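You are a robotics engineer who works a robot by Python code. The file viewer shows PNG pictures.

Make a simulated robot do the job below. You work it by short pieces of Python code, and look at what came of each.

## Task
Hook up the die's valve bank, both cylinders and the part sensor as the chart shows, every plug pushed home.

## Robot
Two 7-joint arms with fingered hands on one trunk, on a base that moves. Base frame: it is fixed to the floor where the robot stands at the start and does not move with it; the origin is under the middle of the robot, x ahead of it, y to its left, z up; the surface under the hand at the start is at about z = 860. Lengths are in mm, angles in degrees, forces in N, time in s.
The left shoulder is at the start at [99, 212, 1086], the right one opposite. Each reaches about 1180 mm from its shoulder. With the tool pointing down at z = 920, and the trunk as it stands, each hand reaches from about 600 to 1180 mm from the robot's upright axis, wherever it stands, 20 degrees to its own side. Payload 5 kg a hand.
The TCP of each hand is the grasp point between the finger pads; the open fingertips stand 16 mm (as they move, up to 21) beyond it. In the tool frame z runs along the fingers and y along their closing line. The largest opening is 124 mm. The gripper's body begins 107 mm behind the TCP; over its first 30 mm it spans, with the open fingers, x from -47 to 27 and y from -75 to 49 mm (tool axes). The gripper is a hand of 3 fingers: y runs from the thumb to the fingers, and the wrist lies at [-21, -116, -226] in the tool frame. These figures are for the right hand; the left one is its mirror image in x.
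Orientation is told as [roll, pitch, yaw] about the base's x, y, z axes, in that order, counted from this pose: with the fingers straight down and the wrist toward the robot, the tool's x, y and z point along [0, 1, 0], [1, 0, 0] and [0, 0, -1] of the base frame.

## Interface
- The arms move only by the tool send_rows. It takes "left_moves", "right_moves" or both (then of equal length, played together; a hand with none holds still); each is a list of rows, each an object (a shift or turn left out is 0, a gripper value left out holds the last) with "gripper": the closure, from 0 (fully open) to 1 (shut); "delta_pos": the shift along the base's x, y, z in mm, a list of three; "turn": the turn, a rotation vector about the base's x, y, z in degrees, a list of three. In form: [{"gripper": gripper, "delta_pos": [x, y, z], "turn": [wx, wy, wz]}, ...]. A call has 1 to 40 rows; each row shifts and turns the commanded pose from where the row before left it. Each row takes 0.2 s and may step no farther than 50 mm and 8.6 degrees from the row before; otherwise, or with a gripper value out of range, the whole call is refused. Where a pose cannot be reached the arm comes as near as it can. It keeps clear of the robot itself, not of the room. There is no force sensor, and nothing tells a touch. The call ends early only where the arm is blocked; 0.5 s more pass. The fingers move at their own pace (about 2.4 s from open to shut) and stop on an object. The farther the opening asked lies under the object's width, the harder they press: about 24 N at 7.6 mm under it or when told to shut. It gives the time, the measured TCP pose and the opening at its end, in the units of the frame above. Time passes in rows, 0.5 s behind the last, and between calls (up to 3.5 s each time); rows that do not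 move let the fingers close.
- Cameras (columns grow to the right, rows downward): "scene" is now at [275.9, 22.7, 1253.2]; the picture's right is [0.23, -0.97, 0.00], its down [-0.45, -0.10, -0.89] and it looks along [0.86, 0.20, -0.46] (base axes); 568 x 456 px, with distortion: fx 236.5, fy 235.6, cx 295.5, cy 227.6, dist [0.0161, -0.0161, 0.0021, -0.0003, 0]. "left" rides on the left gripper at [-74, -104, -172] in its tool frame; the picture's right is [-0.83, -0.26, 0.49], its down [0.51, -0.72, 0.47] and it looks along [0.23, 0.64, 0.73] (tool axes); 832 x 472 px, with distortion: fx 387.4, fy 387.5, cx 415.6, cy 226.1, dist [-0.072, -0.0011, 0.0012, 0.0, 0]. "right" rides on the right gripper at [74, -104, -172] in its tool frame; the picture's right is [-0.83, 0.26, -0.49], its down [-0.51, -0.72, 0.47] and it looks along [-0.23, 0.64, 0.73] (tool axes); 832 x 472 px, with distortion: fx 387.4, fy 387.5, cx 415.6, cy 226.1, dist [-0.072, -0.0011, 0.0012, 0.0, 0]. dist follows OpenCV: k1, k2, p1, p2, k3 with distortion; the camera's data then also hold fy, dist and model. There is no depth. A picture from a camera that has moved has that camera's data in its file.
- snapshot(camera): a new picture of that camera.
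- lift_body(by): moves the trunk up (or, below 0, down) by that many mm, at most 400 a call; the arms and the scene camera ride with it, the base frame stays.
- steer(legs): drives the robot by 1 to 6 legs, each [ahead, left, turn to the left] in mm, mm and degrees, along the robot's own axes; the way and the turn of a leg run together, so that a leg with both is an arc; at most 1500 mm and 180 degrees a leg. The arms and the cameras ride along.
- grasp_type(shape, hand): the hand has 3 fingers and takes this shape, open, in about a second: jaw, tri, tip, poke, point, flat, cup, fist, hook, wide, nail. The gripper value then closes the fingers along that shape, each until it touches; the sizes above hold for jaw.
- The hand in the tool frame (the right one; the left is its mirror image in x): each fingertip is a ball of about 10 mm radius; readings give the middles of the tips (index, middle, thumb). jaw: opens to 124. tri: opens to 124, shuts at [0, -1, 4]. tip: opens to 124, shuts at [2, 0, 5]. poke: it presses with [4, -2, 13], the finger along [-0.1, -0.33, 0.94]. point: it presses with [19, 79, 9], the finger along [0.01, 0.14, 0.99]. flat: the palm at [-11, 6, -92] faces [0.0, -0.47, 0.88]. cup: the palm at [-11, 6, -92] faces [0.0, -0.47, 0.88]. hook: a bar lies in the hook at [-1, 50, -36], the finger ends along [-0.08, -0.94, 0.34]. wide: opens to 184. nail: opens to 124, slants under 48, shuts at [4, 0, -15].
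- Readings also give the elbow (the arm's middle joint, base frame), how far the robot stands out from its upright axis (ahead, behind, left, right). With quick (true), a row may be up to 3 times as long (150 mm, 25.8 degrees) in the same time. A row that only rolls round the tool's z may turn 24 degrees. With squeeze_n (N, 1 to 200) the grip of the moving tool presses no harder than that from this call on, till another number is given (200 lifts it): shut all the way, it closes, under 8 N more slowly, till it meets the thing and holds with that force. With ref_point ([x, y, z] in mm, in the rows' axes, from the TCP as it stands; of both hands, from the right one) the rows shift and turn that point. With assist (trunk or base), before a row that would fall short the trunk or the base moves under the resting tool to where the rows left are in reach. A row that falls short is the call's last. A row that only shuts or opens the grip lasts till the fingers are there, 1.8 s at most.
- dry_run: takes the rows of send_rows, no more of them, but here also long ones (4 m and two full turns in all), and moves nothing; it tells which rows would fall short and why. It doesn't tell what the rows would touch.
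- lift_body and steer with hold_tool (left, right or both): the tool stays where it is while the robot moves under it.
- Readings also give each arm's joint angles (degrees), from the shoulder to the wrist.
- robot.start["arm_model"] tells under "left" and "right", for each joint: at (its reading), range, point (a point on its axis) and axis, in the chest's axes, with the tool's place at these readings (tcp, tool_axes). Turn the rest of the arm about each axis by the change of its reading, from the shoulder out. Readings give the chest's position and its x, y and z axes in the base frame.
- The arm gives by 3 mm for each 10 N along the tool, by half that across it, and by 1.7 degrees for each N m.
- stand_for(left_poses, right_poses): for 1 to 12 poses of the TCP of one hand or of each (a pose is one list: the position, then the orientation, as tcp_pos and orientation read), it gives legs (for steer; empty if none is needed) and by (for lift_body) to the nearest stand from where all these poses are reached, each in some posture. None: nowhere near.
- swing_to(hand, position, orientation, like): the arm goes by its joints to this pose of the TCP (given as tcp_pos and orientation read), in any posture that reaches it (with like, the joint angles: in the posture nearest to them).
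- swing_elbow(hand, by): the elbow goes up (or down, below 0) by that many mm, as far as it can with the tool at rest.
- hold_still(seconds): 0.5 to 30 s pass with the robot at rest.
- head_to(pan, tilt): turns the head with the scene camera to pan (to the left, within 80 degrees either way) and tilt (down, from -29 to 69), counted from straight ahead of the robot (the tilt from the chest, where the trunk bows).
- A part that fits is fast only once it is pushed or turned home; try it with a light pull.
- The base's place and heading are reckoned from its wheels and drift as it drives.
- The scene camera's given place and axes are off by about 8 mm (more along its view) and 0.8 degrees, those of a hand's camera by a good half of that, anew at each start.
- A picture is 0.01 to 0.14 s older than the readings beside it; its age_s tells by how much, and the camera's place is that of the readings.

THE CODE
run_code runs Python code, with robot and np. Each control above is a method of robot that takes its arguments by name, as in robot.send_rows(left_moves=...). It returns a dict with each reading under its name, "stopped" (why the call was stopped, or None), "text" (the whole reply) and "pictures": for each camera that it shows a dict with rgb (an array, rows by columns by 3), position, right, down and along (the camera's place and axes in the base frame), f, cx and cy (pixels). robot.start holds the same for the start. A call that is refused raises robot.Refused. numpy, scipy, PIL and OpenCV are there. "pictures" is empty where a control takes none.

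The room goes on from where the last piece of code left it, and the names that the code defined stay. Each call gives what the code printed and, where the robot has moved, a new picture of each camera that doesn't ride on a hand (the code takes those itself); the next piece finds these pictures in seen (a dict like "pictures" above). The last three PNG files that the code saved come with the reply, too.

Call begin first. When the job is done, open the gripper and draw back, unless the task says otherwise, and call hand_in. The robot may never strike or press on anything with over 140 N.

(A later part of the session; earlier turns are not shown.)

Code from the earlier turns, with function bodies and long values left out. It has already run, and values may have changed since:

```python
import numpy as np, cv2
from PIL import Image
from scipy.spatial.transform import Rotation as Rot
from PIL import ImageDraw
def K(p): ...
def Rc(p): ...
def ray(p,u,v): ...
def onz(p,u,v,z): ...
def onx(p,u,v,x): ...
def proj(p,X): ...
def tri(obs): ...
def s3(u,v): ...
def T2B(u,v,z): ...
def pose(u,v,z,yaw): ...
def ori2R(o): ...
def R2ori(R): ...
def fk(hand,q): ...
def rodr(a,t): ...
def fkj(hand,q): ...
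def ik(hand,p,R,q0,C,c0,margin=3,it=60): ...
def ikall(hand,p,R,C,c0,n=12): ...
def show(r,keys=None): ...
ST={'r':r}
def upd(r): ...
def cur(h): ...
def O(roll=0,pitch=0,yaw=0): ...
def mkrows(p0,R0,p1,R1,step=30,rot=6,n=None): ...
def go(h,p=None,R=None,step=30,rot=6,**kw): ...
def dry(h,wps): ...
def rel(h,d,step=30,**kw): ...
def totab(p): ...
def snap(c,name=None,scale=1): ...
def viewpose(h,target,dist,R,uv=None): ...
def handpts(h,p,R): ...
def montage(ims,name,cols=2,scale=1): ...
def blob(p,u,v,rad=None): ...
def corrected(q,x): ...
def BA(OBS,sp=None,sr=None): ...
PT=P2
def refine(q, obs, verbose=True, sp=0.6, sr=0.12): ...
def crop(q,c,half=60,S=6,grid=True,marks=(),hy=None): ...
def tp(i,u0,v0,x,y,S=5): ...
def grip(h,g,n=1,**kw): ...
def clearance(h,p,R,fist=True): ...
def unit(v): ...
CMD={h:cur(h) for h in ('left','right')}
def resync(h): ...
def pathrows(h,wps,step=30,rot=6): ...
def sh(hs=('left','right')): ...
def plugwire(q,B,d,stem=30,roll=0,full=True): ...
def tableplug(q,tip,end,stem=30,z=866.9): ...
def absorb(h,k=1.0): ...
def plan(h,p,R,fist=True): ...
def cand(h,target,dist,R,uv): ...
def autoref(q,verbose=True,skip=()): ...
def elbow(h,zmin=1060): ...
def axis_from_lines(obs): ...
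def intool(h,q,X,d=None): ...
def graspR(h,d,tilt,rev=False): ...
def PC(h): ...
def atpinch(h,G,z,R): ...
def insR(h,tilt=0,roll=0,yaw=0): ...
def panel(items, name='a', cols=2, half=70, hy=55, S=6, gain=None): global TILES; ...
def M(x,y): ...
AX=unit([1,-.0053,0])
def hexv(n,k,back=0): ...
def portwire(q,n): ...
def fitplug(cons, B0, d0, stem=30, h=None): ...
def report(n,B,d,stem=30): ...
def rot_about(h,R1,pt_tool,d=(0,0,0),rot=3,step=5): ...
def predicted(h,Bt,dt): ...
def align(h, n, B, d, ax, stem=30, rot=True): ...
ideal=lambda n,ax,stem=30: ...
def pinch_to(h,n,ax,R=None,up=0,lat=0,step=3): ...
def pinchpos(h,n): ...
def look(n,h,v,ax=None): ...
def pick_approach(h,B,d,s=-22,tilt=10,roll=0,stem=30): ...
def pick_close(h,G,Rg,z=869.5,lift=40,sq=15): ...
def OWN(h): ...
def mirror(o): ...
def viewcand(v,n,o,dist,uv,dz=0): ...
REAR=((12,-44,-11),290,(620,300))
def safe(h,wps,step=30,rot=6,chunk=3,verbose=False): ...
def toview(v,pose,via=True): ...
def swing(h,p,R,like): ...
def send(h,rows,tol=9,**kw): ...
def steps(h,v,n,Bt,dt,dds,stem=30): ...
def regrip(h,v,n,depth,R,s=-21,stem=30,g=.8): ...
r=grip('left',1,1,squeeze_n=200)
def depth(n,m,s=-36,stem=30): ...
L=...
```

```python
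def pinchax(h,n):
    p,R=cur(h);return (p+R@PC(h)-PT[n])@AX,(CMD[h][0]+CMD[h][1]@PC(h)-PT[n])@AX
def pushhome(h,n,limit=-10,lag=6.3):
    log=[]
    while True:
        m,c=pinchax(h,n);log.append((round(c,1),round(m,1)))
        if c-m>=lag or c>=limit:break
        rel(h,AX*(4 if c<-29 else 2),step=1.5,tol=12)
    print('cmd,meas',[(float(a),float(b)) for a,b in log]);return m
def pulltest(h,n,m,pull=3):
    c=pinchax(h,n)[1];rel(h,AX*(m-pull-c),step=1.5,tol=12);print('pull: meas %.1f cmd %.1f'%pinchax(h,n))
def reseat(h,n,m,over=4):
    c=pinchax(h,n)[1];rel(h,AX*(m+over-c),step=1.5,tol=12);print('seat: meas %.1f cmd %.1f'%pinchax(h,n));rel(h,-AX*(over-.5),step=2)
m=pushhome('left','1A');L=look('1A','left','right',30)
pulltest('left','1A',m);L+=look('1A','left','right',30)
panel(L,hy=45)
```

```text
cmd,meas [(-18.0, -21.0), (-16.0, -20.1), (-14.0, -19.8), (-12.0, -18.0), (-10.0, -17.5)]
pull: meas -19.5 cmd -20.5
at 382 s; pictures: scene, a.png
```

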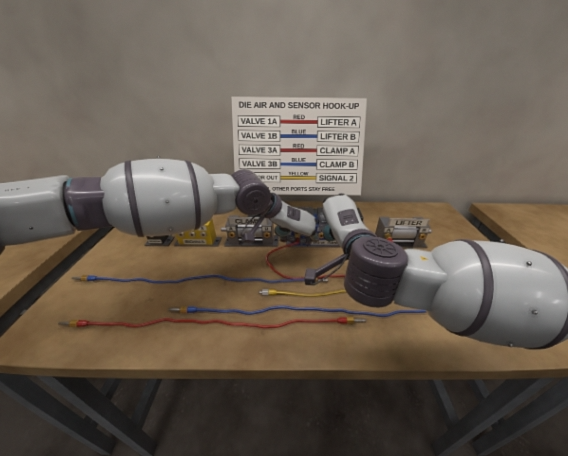

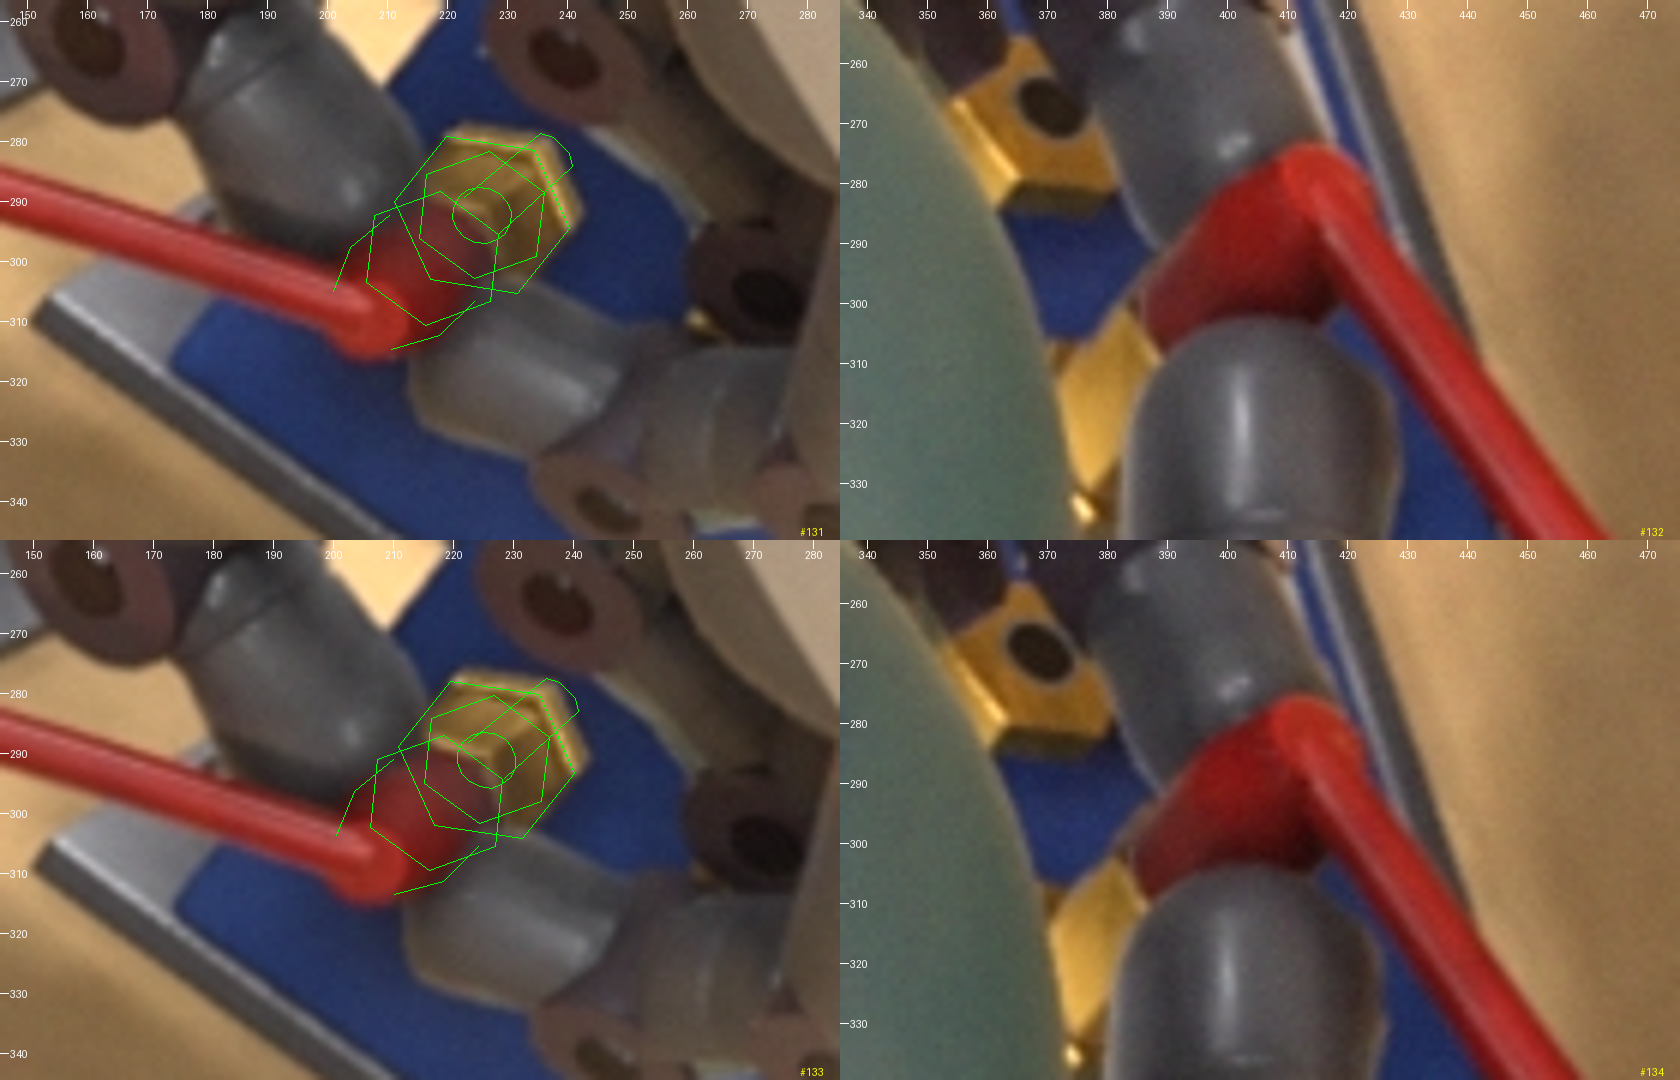

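```python
depth('1A',M(368,322));depth('1A',M(370,866))
pulltest('left','1A',-19.3,3.2);reseat('left','1A',-19.3,5)
grip('left',.78,2);rel('left',[-8,0,22],step=6);rel('left',[-30,40,60],step=15)
a=autoref(snap('right','b',1.5));sh()
panel([(a,PT['1A']-[20,0,0],portwire(a,'1A')+plugwire(a,*ideal('1A',30))),(a,PT['1A']-[20,0,0])],half=45,hy=35,S=9)
```

```text
#131 depth 30.6 miss 0.5
#133 depth 30.5 miss 0.4
pull: meas -19.9 cmd -22.5
seat: meas -19.4 cmd -14.3
pic 135 n 6 corr [-0.16, -0.19, -0.0, 0.02, 0.01, -0.03] maxres 0.11
  ports ['1B', '2A', '2B', '3A', '3B', 'CB']
left [ 785.8 -151.5  979.5] [ 28.1  -0.1 -90.1] err [1.6 0.3 0.5] [-0.1 -0.1 -0.1] w 28.9 elb [ 456.  338. 1219.] q567 [89.0, -40.6, -36.4]
right [ 748.9 -280.8 1006.4] [-11.8 -44.4  11. ] err [-0.7  1.5  1.1] [ 0.2 -0.4  0.1] w 0.2 elb [ 391. -730. 1072.] q567 [-6.8, -78.1, 76.7]
at 389 s; pictures: scene, b.png, a.png
```

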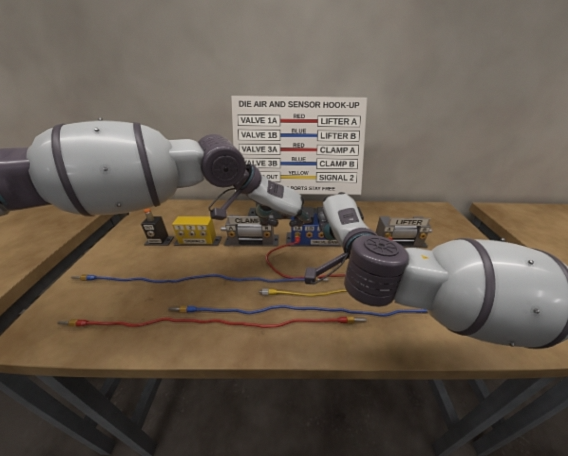

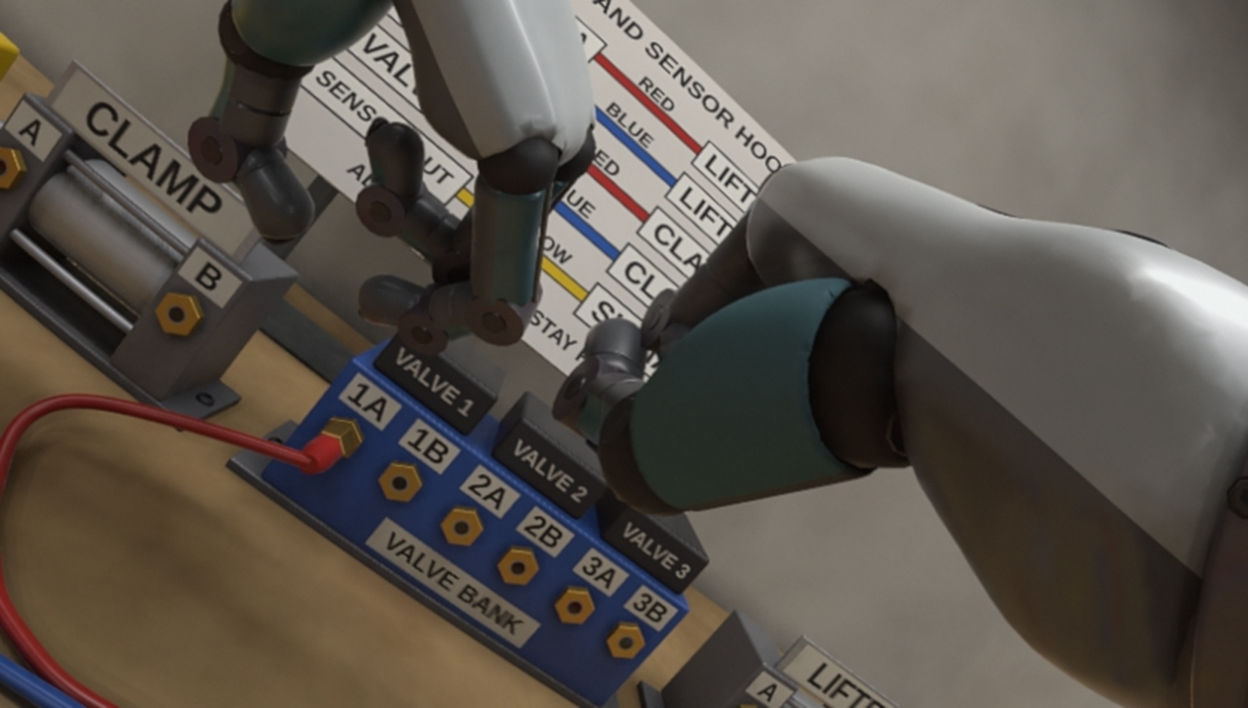

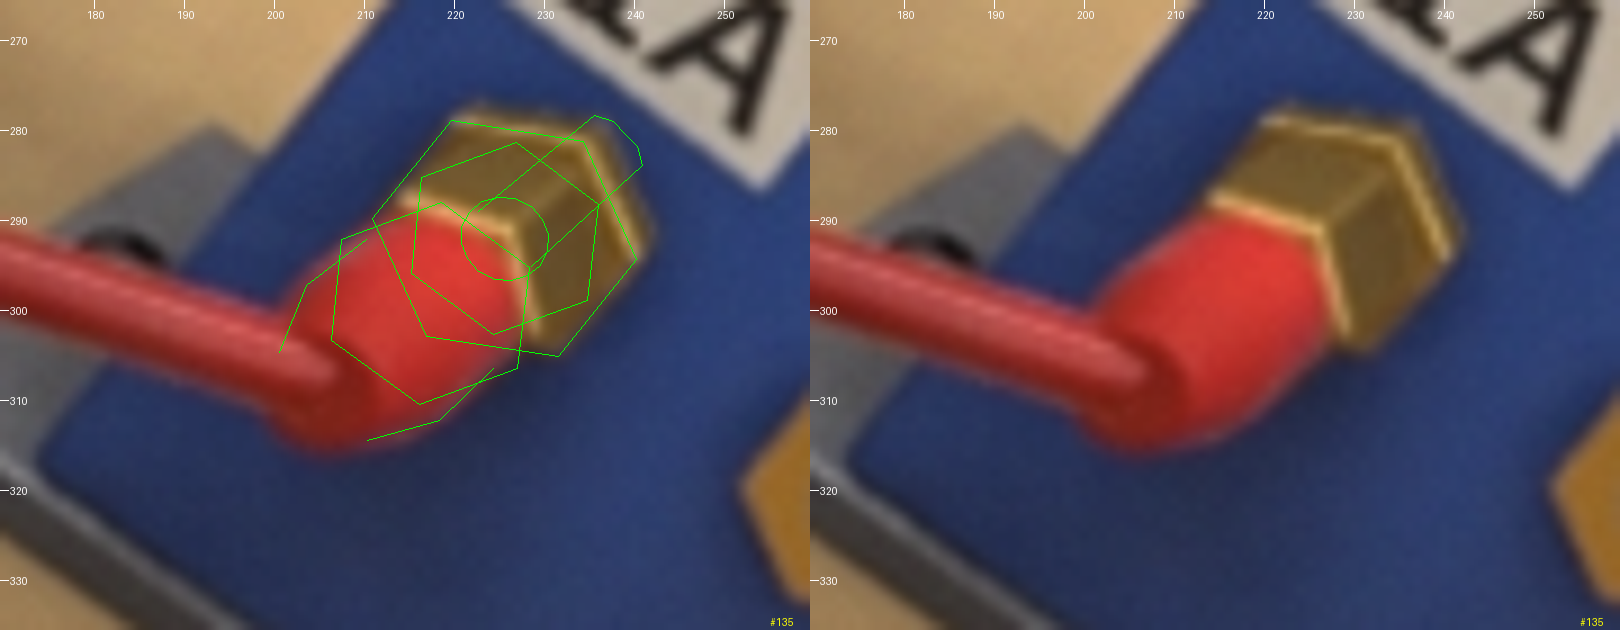

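```python
safe('left',[([740,0,1030],O(0,0,-50)),([700,200,1030],O(0,-10,0))],chunk=40);upd(robot.grasp_type(shape='fist',hand='left'))
absorb('right',.6)
safe('right',[([700,-360,1020],O(0,-15,0)),([680,-330,980],O(0,0,0))],chunk=40)
upd(robot.grasp_type(shape='tri',hand='right'));r=grip('right',.92,squeeze_n=200);print(r['right_gripper_width'],r['right_fingertips']);sh()
b=autoref(snap('right','b',1.5))
def topmap(qs,u=(470,850),v=(-700,520),z=864,S=1.3,name='a'):
    U,V=np.meshgrid(np.arange(u[1],u[0],-1/S),np.arange(v[1],v[0],-1/S),indexing='ij');X=np.c_[U.ravel(),V.ravel(),np.full(U.size,z)]
    ims=[]
    for q in qs:
        c=(X-q['position'])@Rc(q);uv=proj(q,X).astype(np.float32);uv[(c[:,2]<30)|(np.hypot(c[:,0],c[:,1])>1.75*c[:,2])]=-10
        im=Image.fromarray(cv2.remap(q['rgb'],uv[:,0].reshape(U.shape),uv[:,1].reshape(U.shape),cv2.INTER_CUBIC));d=ImageDraw.Draw(im)
        for a in range((u[0]//50+1)*50,u[1],50):
            y=(u[1]-a)*S;d.text((2,y-5),str(a),fill='white')
            for b_ in range((v[0]//50+1)*50,v[1],50):
                x=(v[1]-b_)*S;d.line([x-2,y,x+2,y],fill='white');d.line([x,y-2,x,y+2],fill='white')
        for b_ in range((v[0]//50+1)*50,v[1],50): d.text(((v[1]-b_)*S-10,2),str(b_),fill='white')
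        ims.append(np.array(im))
    montage(ims,name,1)
s=snap('scene')
topmap([s,b])
```

```text
9.4 [[11.6, 14.7, 4.7], [-11.8, 14.7, 4.7], [0.9, -17.0, 3.4]]
left [ 703.4  200.8 1030.6] [  0.1 -10.3  -0.1] err [3.4 0.8 0.6] [ 0.1 -0.3 -0.1] w 0.0 elb [ 208.  499. 1220.] q567 [57.2, -59.2, 53.6]
right [ 679.5 -328.2  978.7] [ 0.1  0.  -0.1] err [-0.5  1.8 -1.3] [ 0.1 -0.  -0.1] w 9.4 elb [ 385. -750. 1134.] q567 [52.0, -85.8, 68.5]
pic 136 n 4 corr [-0.04, -0.57, 0.5, 0.08, 0.02, 0.05] maxres 0.04
  ports ['1B', '2A', '2B', 'CB']
at 401 s; pictures: scene, b.png, a.png
```

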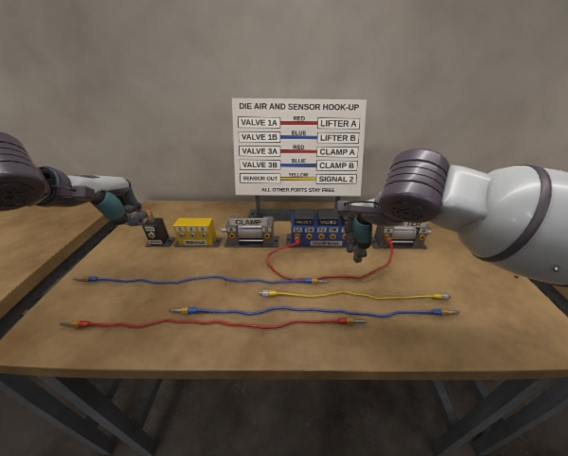

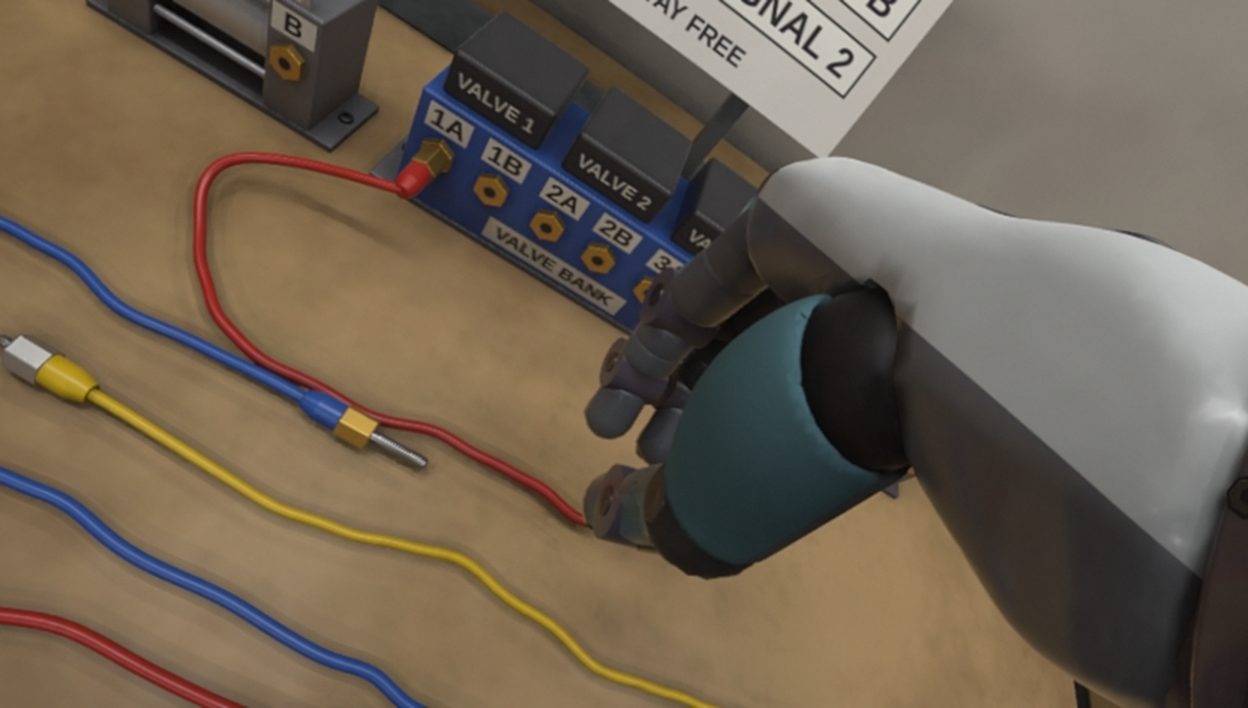

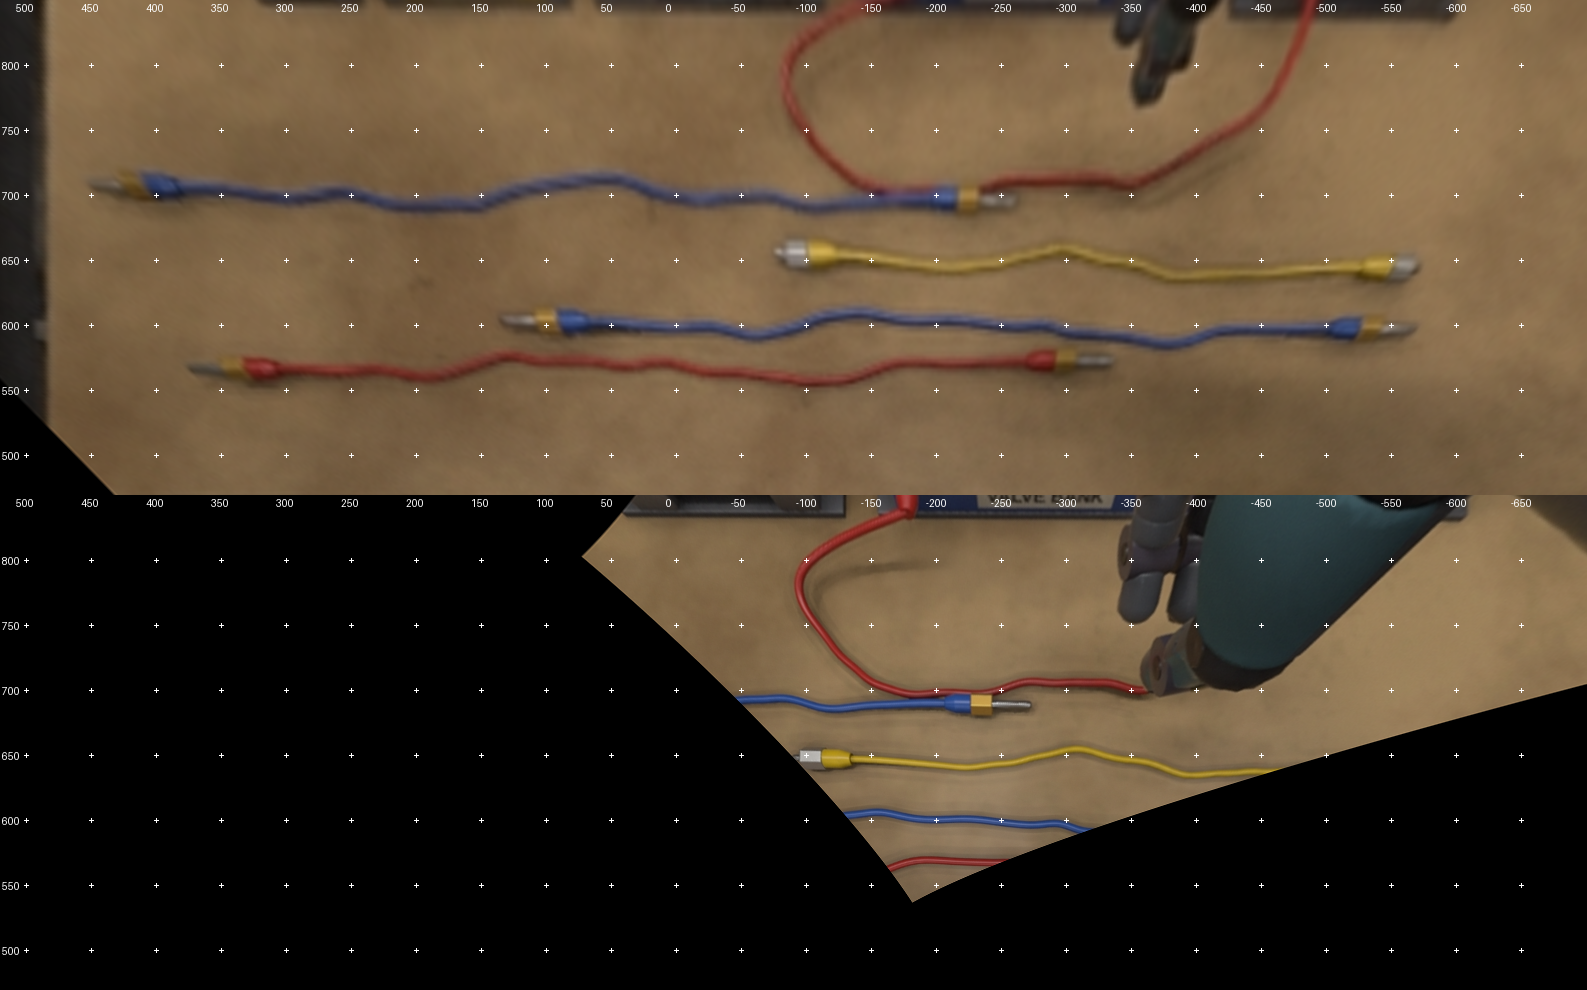

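```python
go('right',[680,-316,900]);absorb('right',.5);go('right',[680,-316,878.5],step=6);sh('right')
go('right',[689.5,-316,878.5],step=4);r=grip('right',.76);print(r['right_gripper_width'])
go('right',[689.5,-270,878.5],step=8);q1=autoref(snap('right'),False)
go('right',[689.5,-224,878.5],step=8);sh('right');q2=autoref(snap('right'),False)
panel([(q1,(410,300)),(q2,(410,300))],half=100,hy=80,S=4)
```

```text
right [ 681.1 -315.4  879.1] [ 0.1  0.  -0.1] err [1.1 0.6 0.6] [ 0. -0. -0.] w 9.8 elb [ 379. -738. 1089.] q567 [41.9, -80.5, 72.2]
29.7
right [ 691.9 -223.6  878.7] [ 0.  -0.3 -0.2] err [2.4 0.4 0.2] [-0.1 -0.3 -0.2] w 29.4 elb [ 444. -667. 1073.] q567 [39.6, -86.8, 77.1]
at 408 s; pictures: scene, a.png
```

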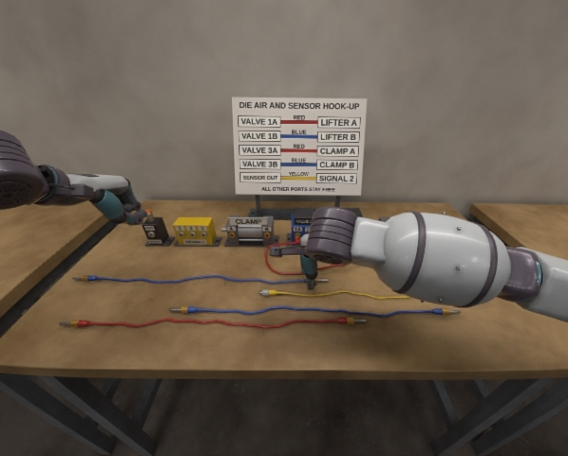

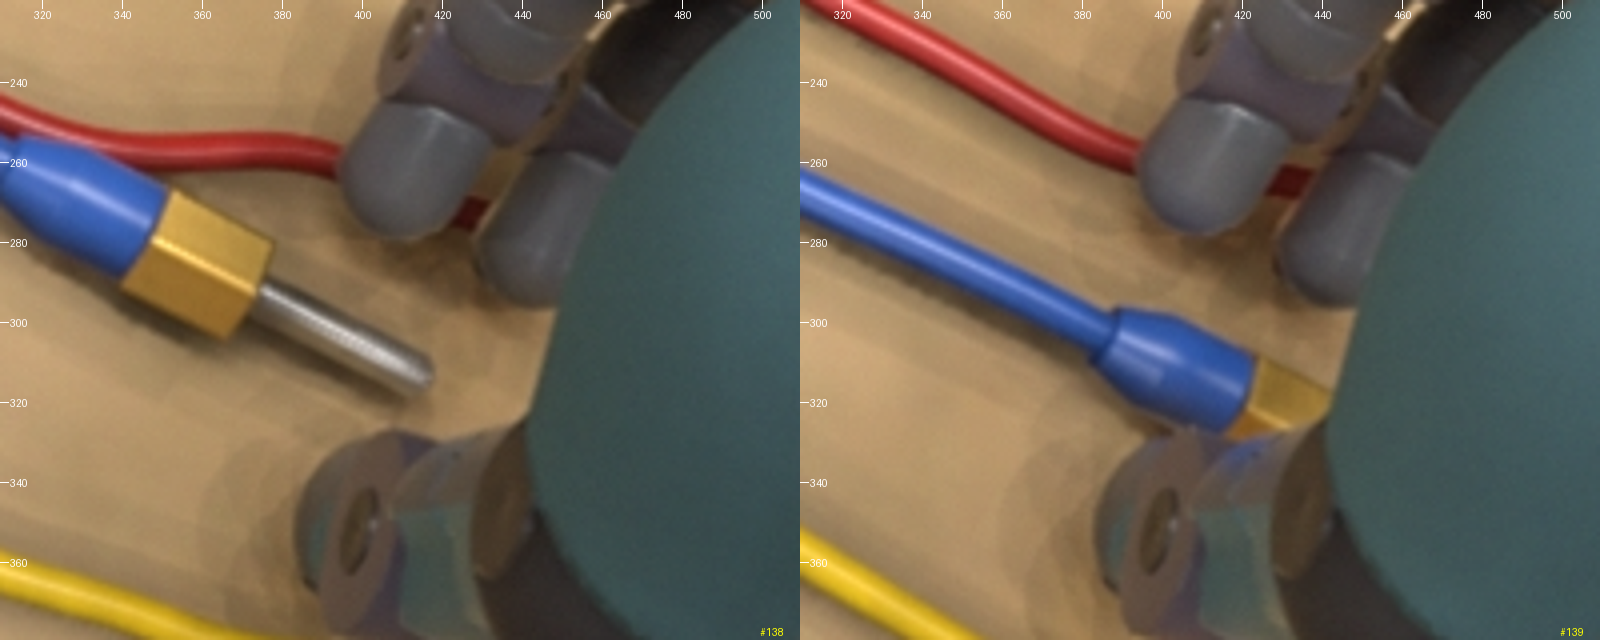

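```python
go('right',[688.5,-224,876.5],step=2)
r=grip('right',1,3,squeeze_n=7);print(r['right_gripper_width'],r['right_fingertips']);sh('right')
q1=autoref(snap('right'),False)
send('right',pathrows('right',[([686,-240,884],None),([678,-400,886],None),([684,-500,886],None),([708,-612,880],None),([708,-616,878],None)],step=18));sh('right');print(ST['r']['right_gripper_width'])
q2=autoref(snap('right'),False)
panel([(q1,(410,300)),(q2,(410,300))],half=100,hy=80,S=4)
```

```text
6.6 [[11.5, 11.6, 4.9], [-12.3, 13.2, 4.9], [0.5, -18.6, 3.4]]
right [ 689.7 -222.9  876.4] [ 0.1  0.  -0.1] err [ 1.2  1.1 -0.1] [ 0. -0. -0.] w 6.6 elb [ 444. -669. 1069.] q567 [39.6, -86.6, 77.0]
right [ 707.6 -613.7  885.7] [ 0.3 -0.2 -0. ] err [-0.4  2.3  7.7] [ 0.2 -0.2  0.1] w 0.0 elb [ 206. -844. 1154.] q567 [59.5, -54.4, 41.4]
0.0
at 416 s; pictures: scene, a.png
```

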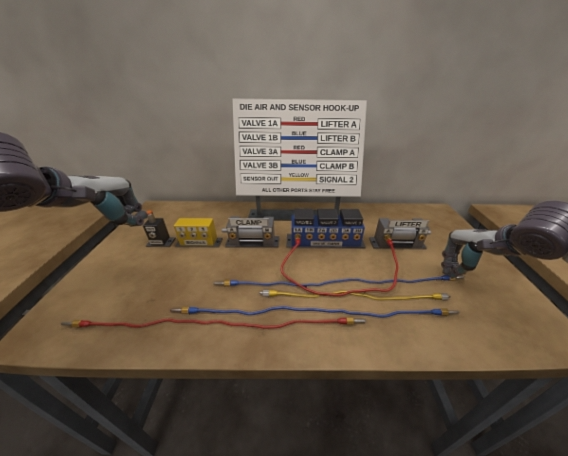

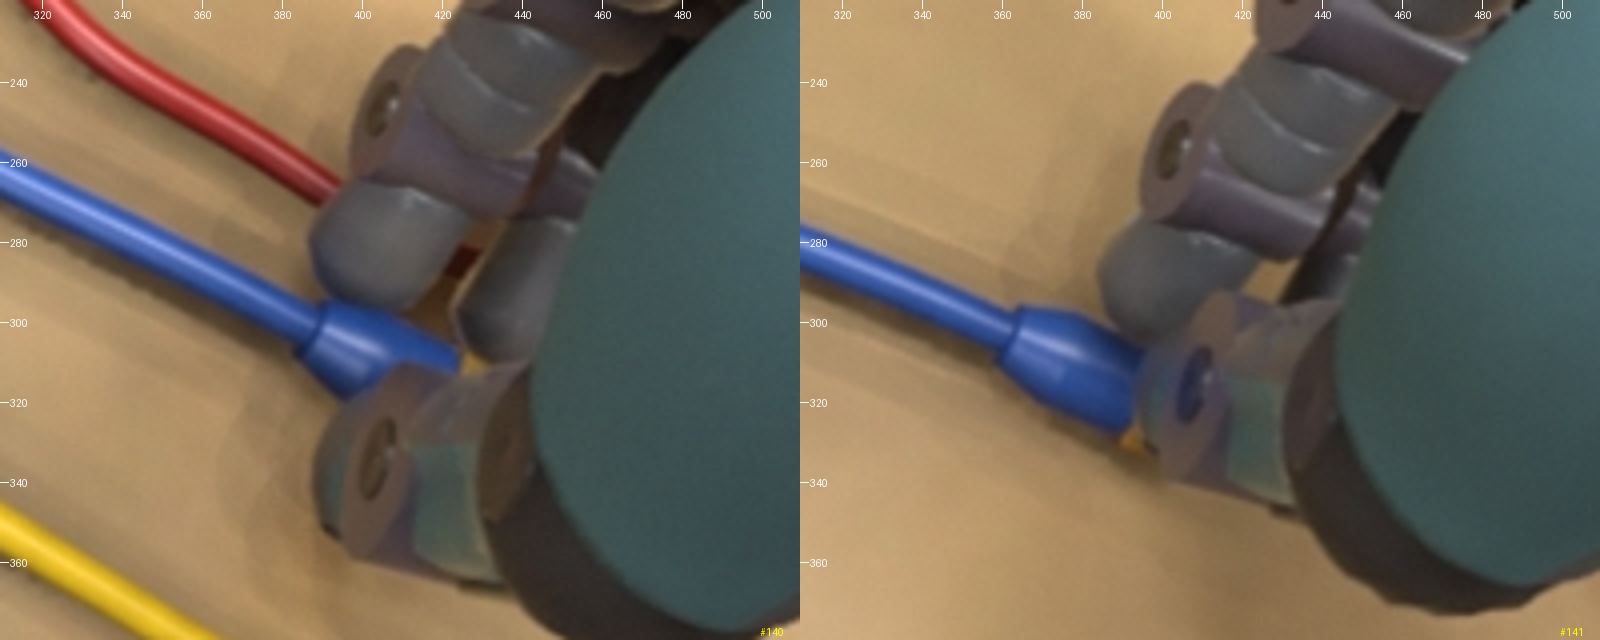

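```python
rel('right',[0,0,30],step=10);go('right',[705,-660,965],O(0,0,0))
upd(robot.grasp_type(shape='nail',hand='right'));r=grip('right',.8,squeeze_n=200);sh('right')
b=autoref(snap('right','b',1.5))
topmap([snap('scene'),b],name='c')
panel([(b,[706,-615,867])],half=80,hy=55,cols=1)
```

```text
right [ 707.  -658.9  963.6] [ 0.1  0.  -0.1] err [ 2.   1.1 -1.4] [ 0.1 -0.  -0.1] w 25.4 elb [ 181. -854. 1174.] q567 [69.0, -59.4, 32.2]
pic 142 n 1 corr [-0.62, -0.42, -0.2, 0.1, -0.15, -0.01] maxres 0.01
  ports ['LB']
at 421 s; pictures: scene, b.png, c.png, a.png
```

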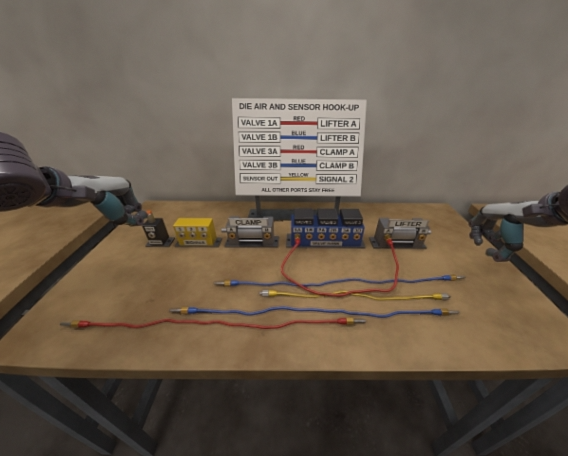

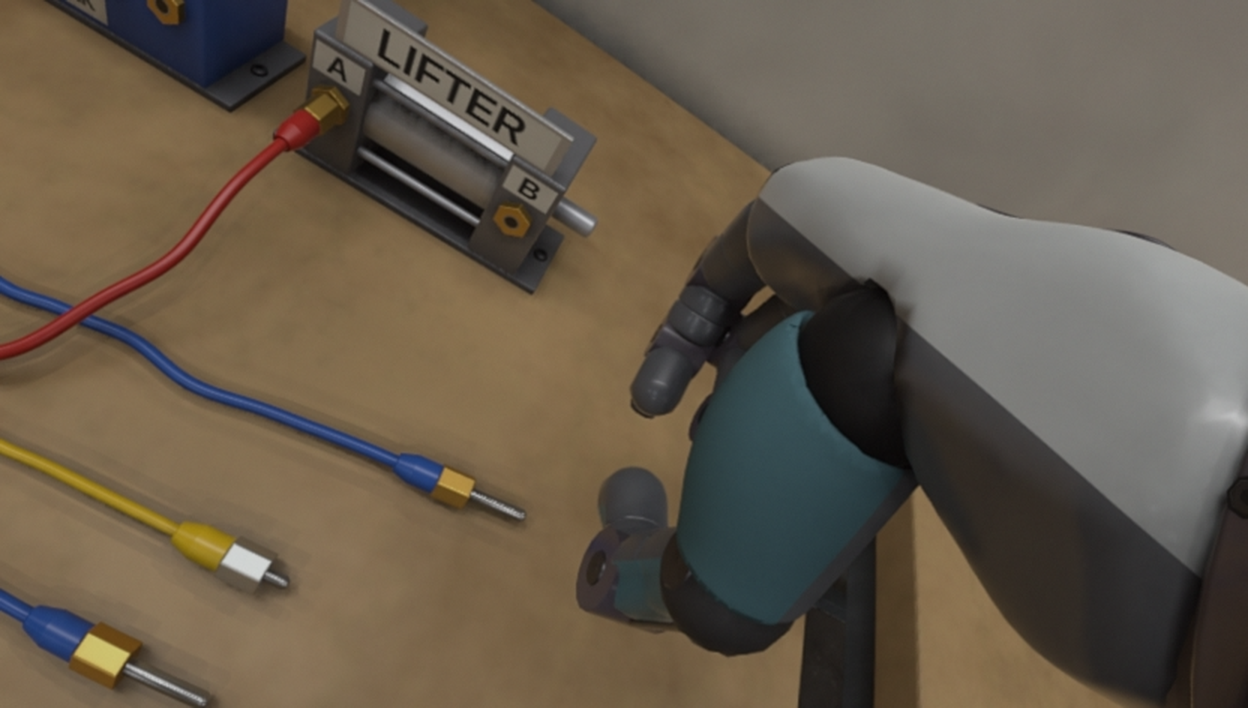

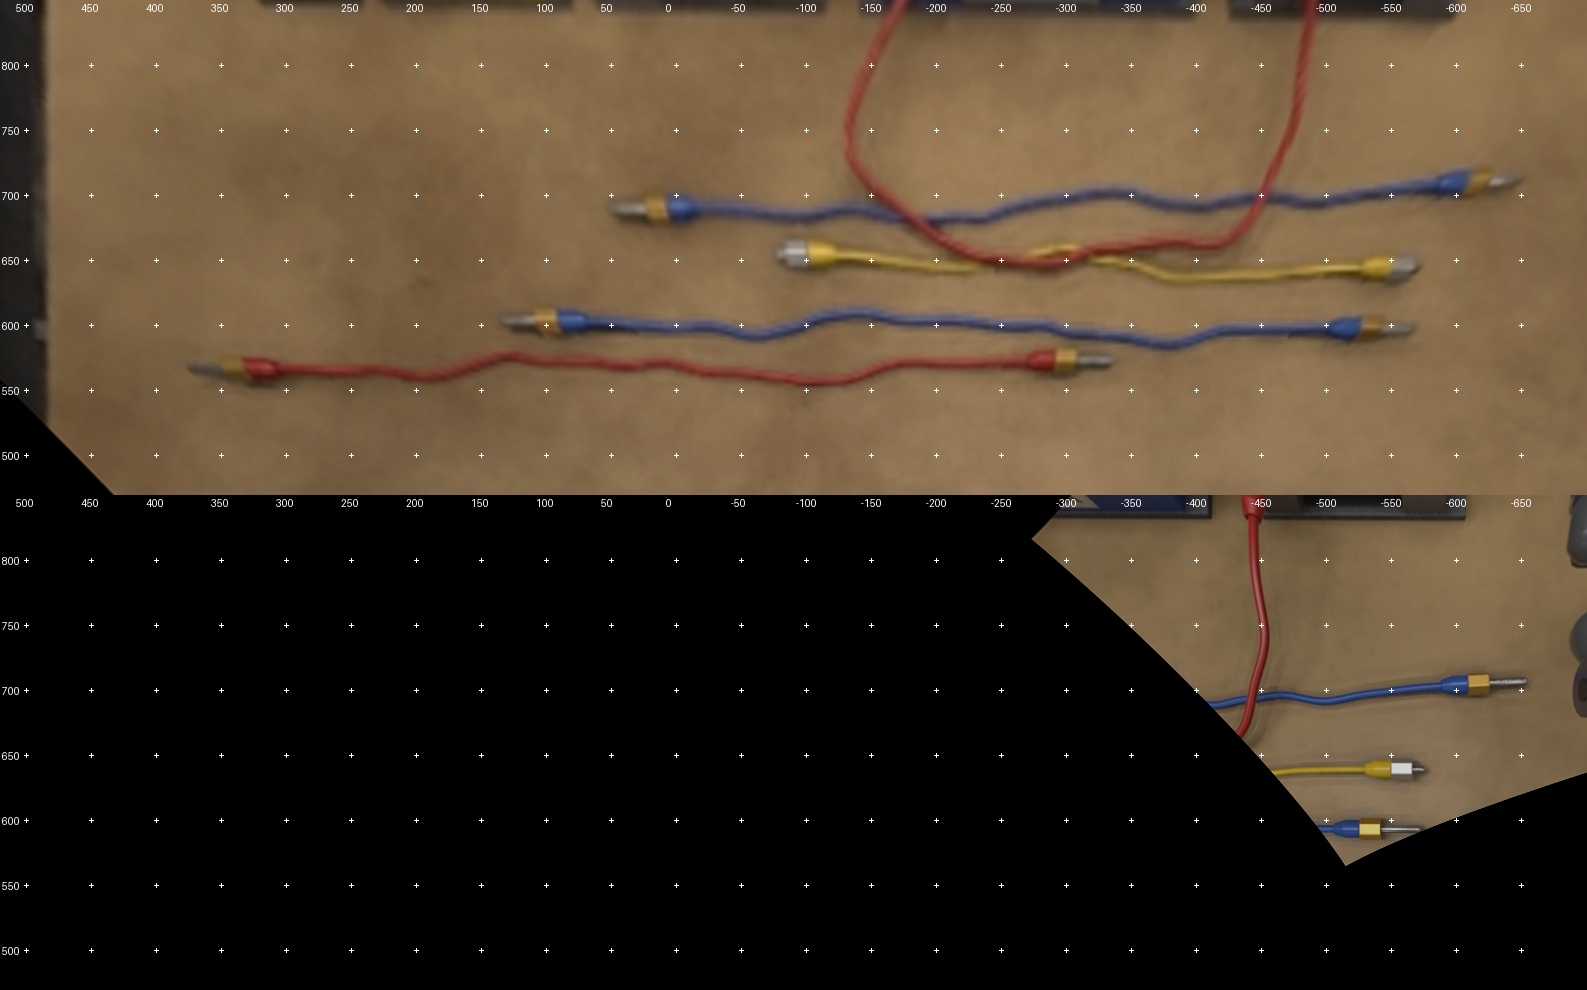

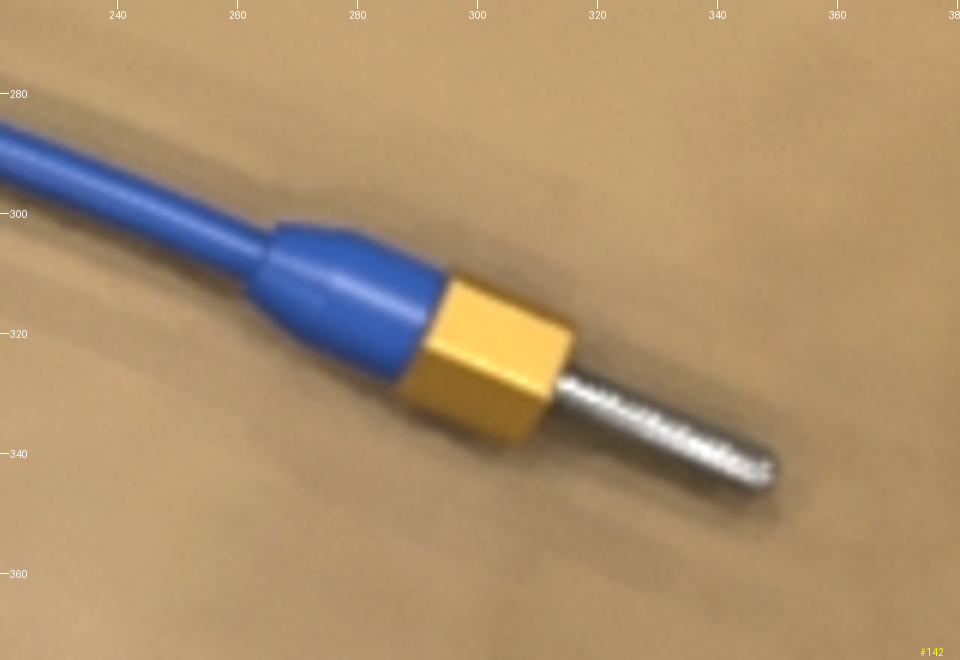

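```python
B,d=tableplug(b,(350.3,343.8),(263.8,308))
MID=((0,-38,-28),300,(620,300))
pr=viewcand('left','LB',*REAR);pm=viewcand('left','LB',*MID)
dry('left',[([720,-200,1030],O(0,-25,-20)),pm,pr])
dry('right',[([740,-590,920],O(0,0,45)),([765,-575,899],insR('right',-9)),([795,-575,901],insR('right',-9)),([825,-575,897],insR('right',28))])
G,Rg,q0=pick_approach('right',B,d)
q1,q2=pick_close('right',G,Rg)
panel([(q0,OWN('right'),plugwire(q0,B,d)),(q1,OWN('right')),(q2,OWN('right'))],hy=45)
```

```text
B [ 704.5 -624.2  866.9] dir -85.6 len 65.8
[ 12. -44. -11.] tcp [ 745.8 -484.2 1004.9] az/el [-4.4 27.4] clr [130.2  95.1 209.1] ik 0 [ 552.  -36. 1193.]
[  0. -38. -28.] tcp [ 798.8 -455.5 1002.9] az/el [-34.6  33.4] clr [133.1  53.6 156.1] ik 0 [ 552.  107. 1172.]
every row is in reach
left fingertips at the last pose, as now bent (base frame): [[809.0, -271.0, 1049.0], [801.0, -250.0, 1051.0], [863.0, -274.0, 1032.0]]
every row is in reach
right fingertips at the last pose, as now bent (base frame): [[939.0, -290.0, 907.0], [943.0, -316.0, 953.0], [954.0, -334.0, 909.0]]
right [ 704.5 -608.9  870.9] [-10.   -0.1   4.4] err [ 0.1 -0.2 -0.2] [ 0.  -0.1  0. ] w 25.6 elb [ 215. -840. 1147.] q567 [50.2, -59.6, 39.9]
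right [ 704.3 -609.4  856.3] [-10.   -0.2   4.4] err [-0.1 -0.7  1.7] [ 0.  -0.2  0. ] w 26.0 elb [ 220. -838. 1145.] q567 [48.8, -58.3, 40.6]
widths 11.9 11.8 7.4 [[5.5, 12.8, -14.5], [-13.0, -2.9, -70.5], [3.9, -16.1, -16.6]]
right [ 703.9 -608.5  893.2] [-9.9 -0.1  4.4] err [-0.5  0.2 -1.4] [ 0.1 -0.1  0. ] w 7.4 elb [ 216. -839. 1151.] q567 [52.2, -61.6, 38.5]
at 430 s; pictures: scene, a.png
```

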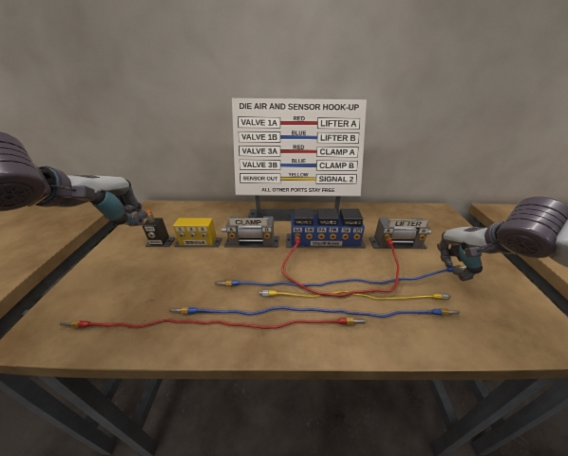

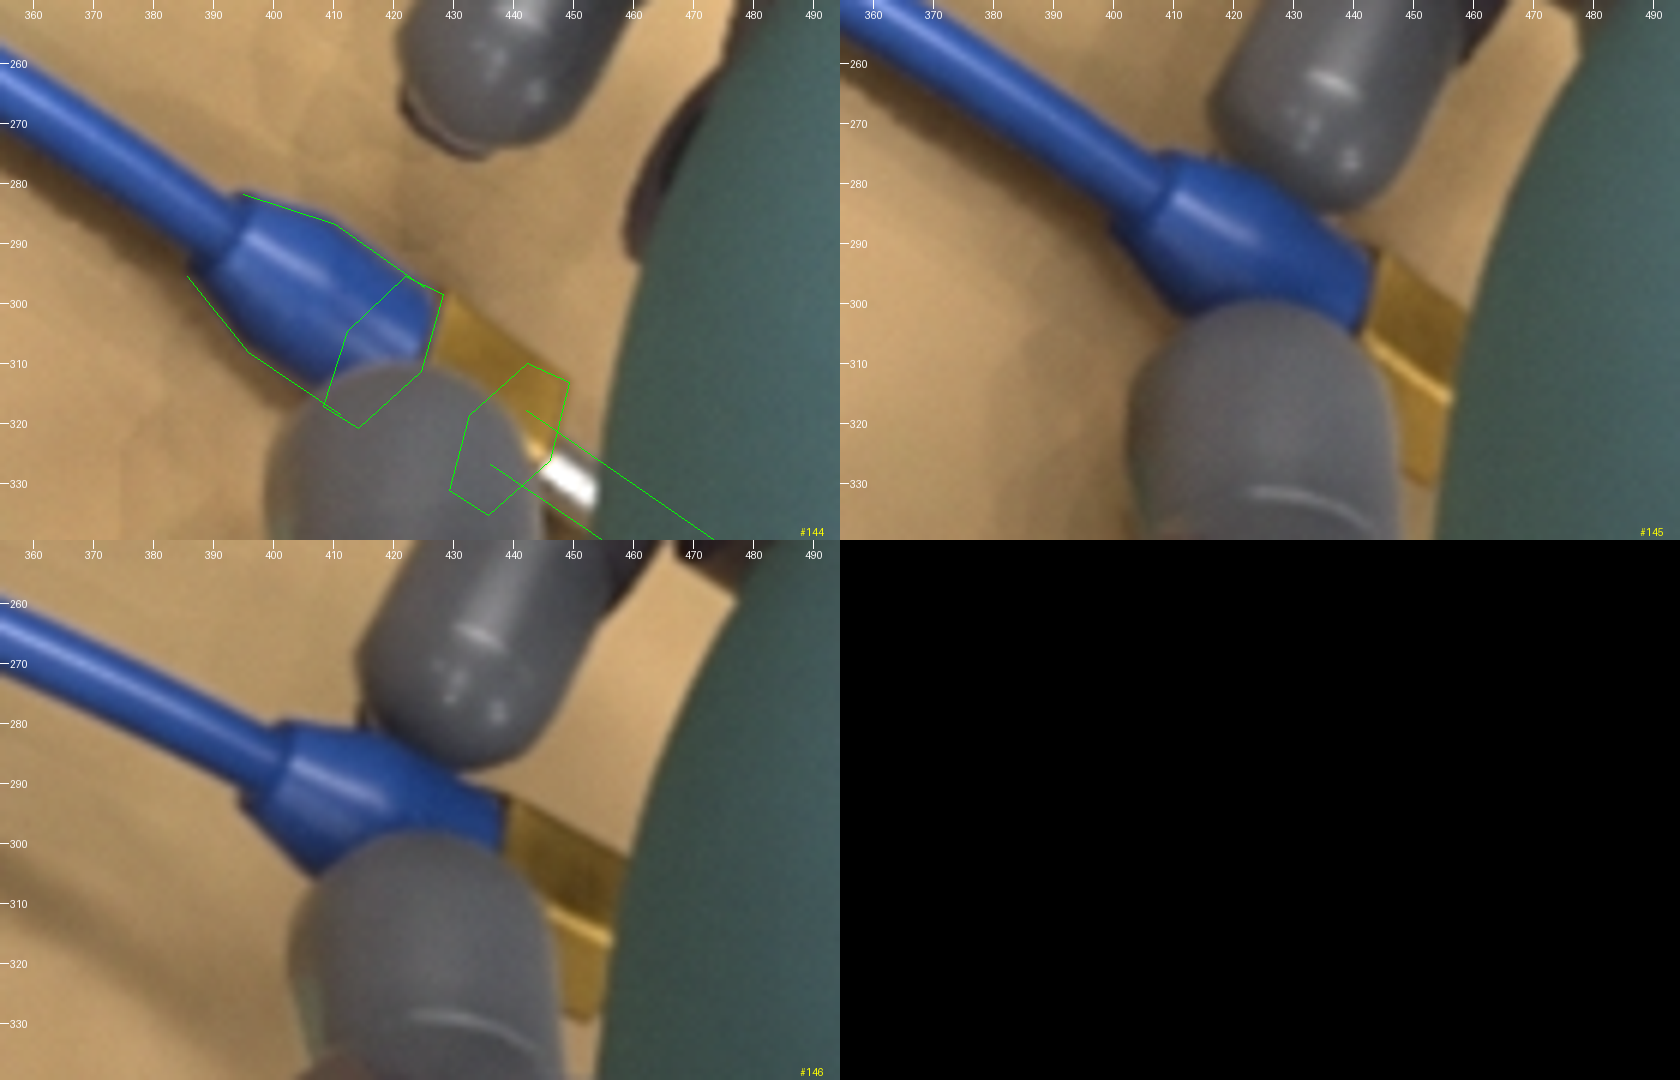

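```python
BtR,dtR=np.array([-17.1,-1.2,-11.3]),unit([-98.6,-3.4,-16.5])
def prepose(h,n,Bt,dt,ax=-15,roll=0,stem=30):
    R=insR(h,0,roll);d=R@dt;R=Rot.from_rotvec(unit(np.cross(d,AX))*np.arccos(d@AX)).as_matrix()@R
    return PT[n]+AX*(ax-stem)-R@Bt,R
p,R=prepose('right','LB',BtR,dtR)
send('right',pathrows('right',[([735,-598,903],O(-3,0,45)),(p-[6,0,0],R),(p,R)],step=10,rot=4));sh('right')
absorb('left',.6)
safe('left',[([720,-200,1040],O(0,-25,-20))],chunk=40)
a1=toview('left',pm,False);a2=toview('left',pr,False);sh()
def twoview(n,h,qs,Bt,dt,stem=30):
    B,d=predicted(h,Bt,dt);report(n,B,d,stem);Tc=B+d*(-5)
    panel([(q,Tc,plugwire(q,B,d,stem)+portwire(q,n)) for q in qs]+[(q,Tc) for q in qs],cols=len(qs),half=60,hy=45,S=7);return B,d
B,d=twoview('LB','right',(a1,a2),BtR,dtR)
```

```text
right [ 765.6 -574.9  901. ] [ 9.6 -0.4 91.4] err [ 0.8 -0.2 -0. ] [ 0.2  0.1 -0.2] w 7.7 elb [ 388. -741. 1120.] q567 [117.5, -92.1, -75.7]
elbow z [1212, 1188, 1167]
  ports []
elbow z [1161, 1136]
pic 148 n 2 corr [-0.17, 0.7, -0.05, -0.16, -0.01, -0.04] maxres 0.09
  ports ['3A', '3B']
left [ 745.5 -483.2 1005.5] [ 12.3 -43.8 -11.3] err [-0.3  1.   0.6] [ 0.3  0.2 -0.1] w 0.0 elb [ 550.  -27. 1136.] q567 [2.3, -98.3, 88.4]
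right [ 764.7 -575.7  900.5] [ 9.3 -0.1 91.8] err [-0.1 -1.  -0.5] [-0.1 -0.2  0.2] w 7.7 elb [ 387. -744. 1121.] q567 [117.8, -91.9, -76.2]
tip-port: ax -15.1 lat -0.89 up -0.37 | yaw 0.2 pitch 0.2
at 445 s; pictures: scene, a.png
```

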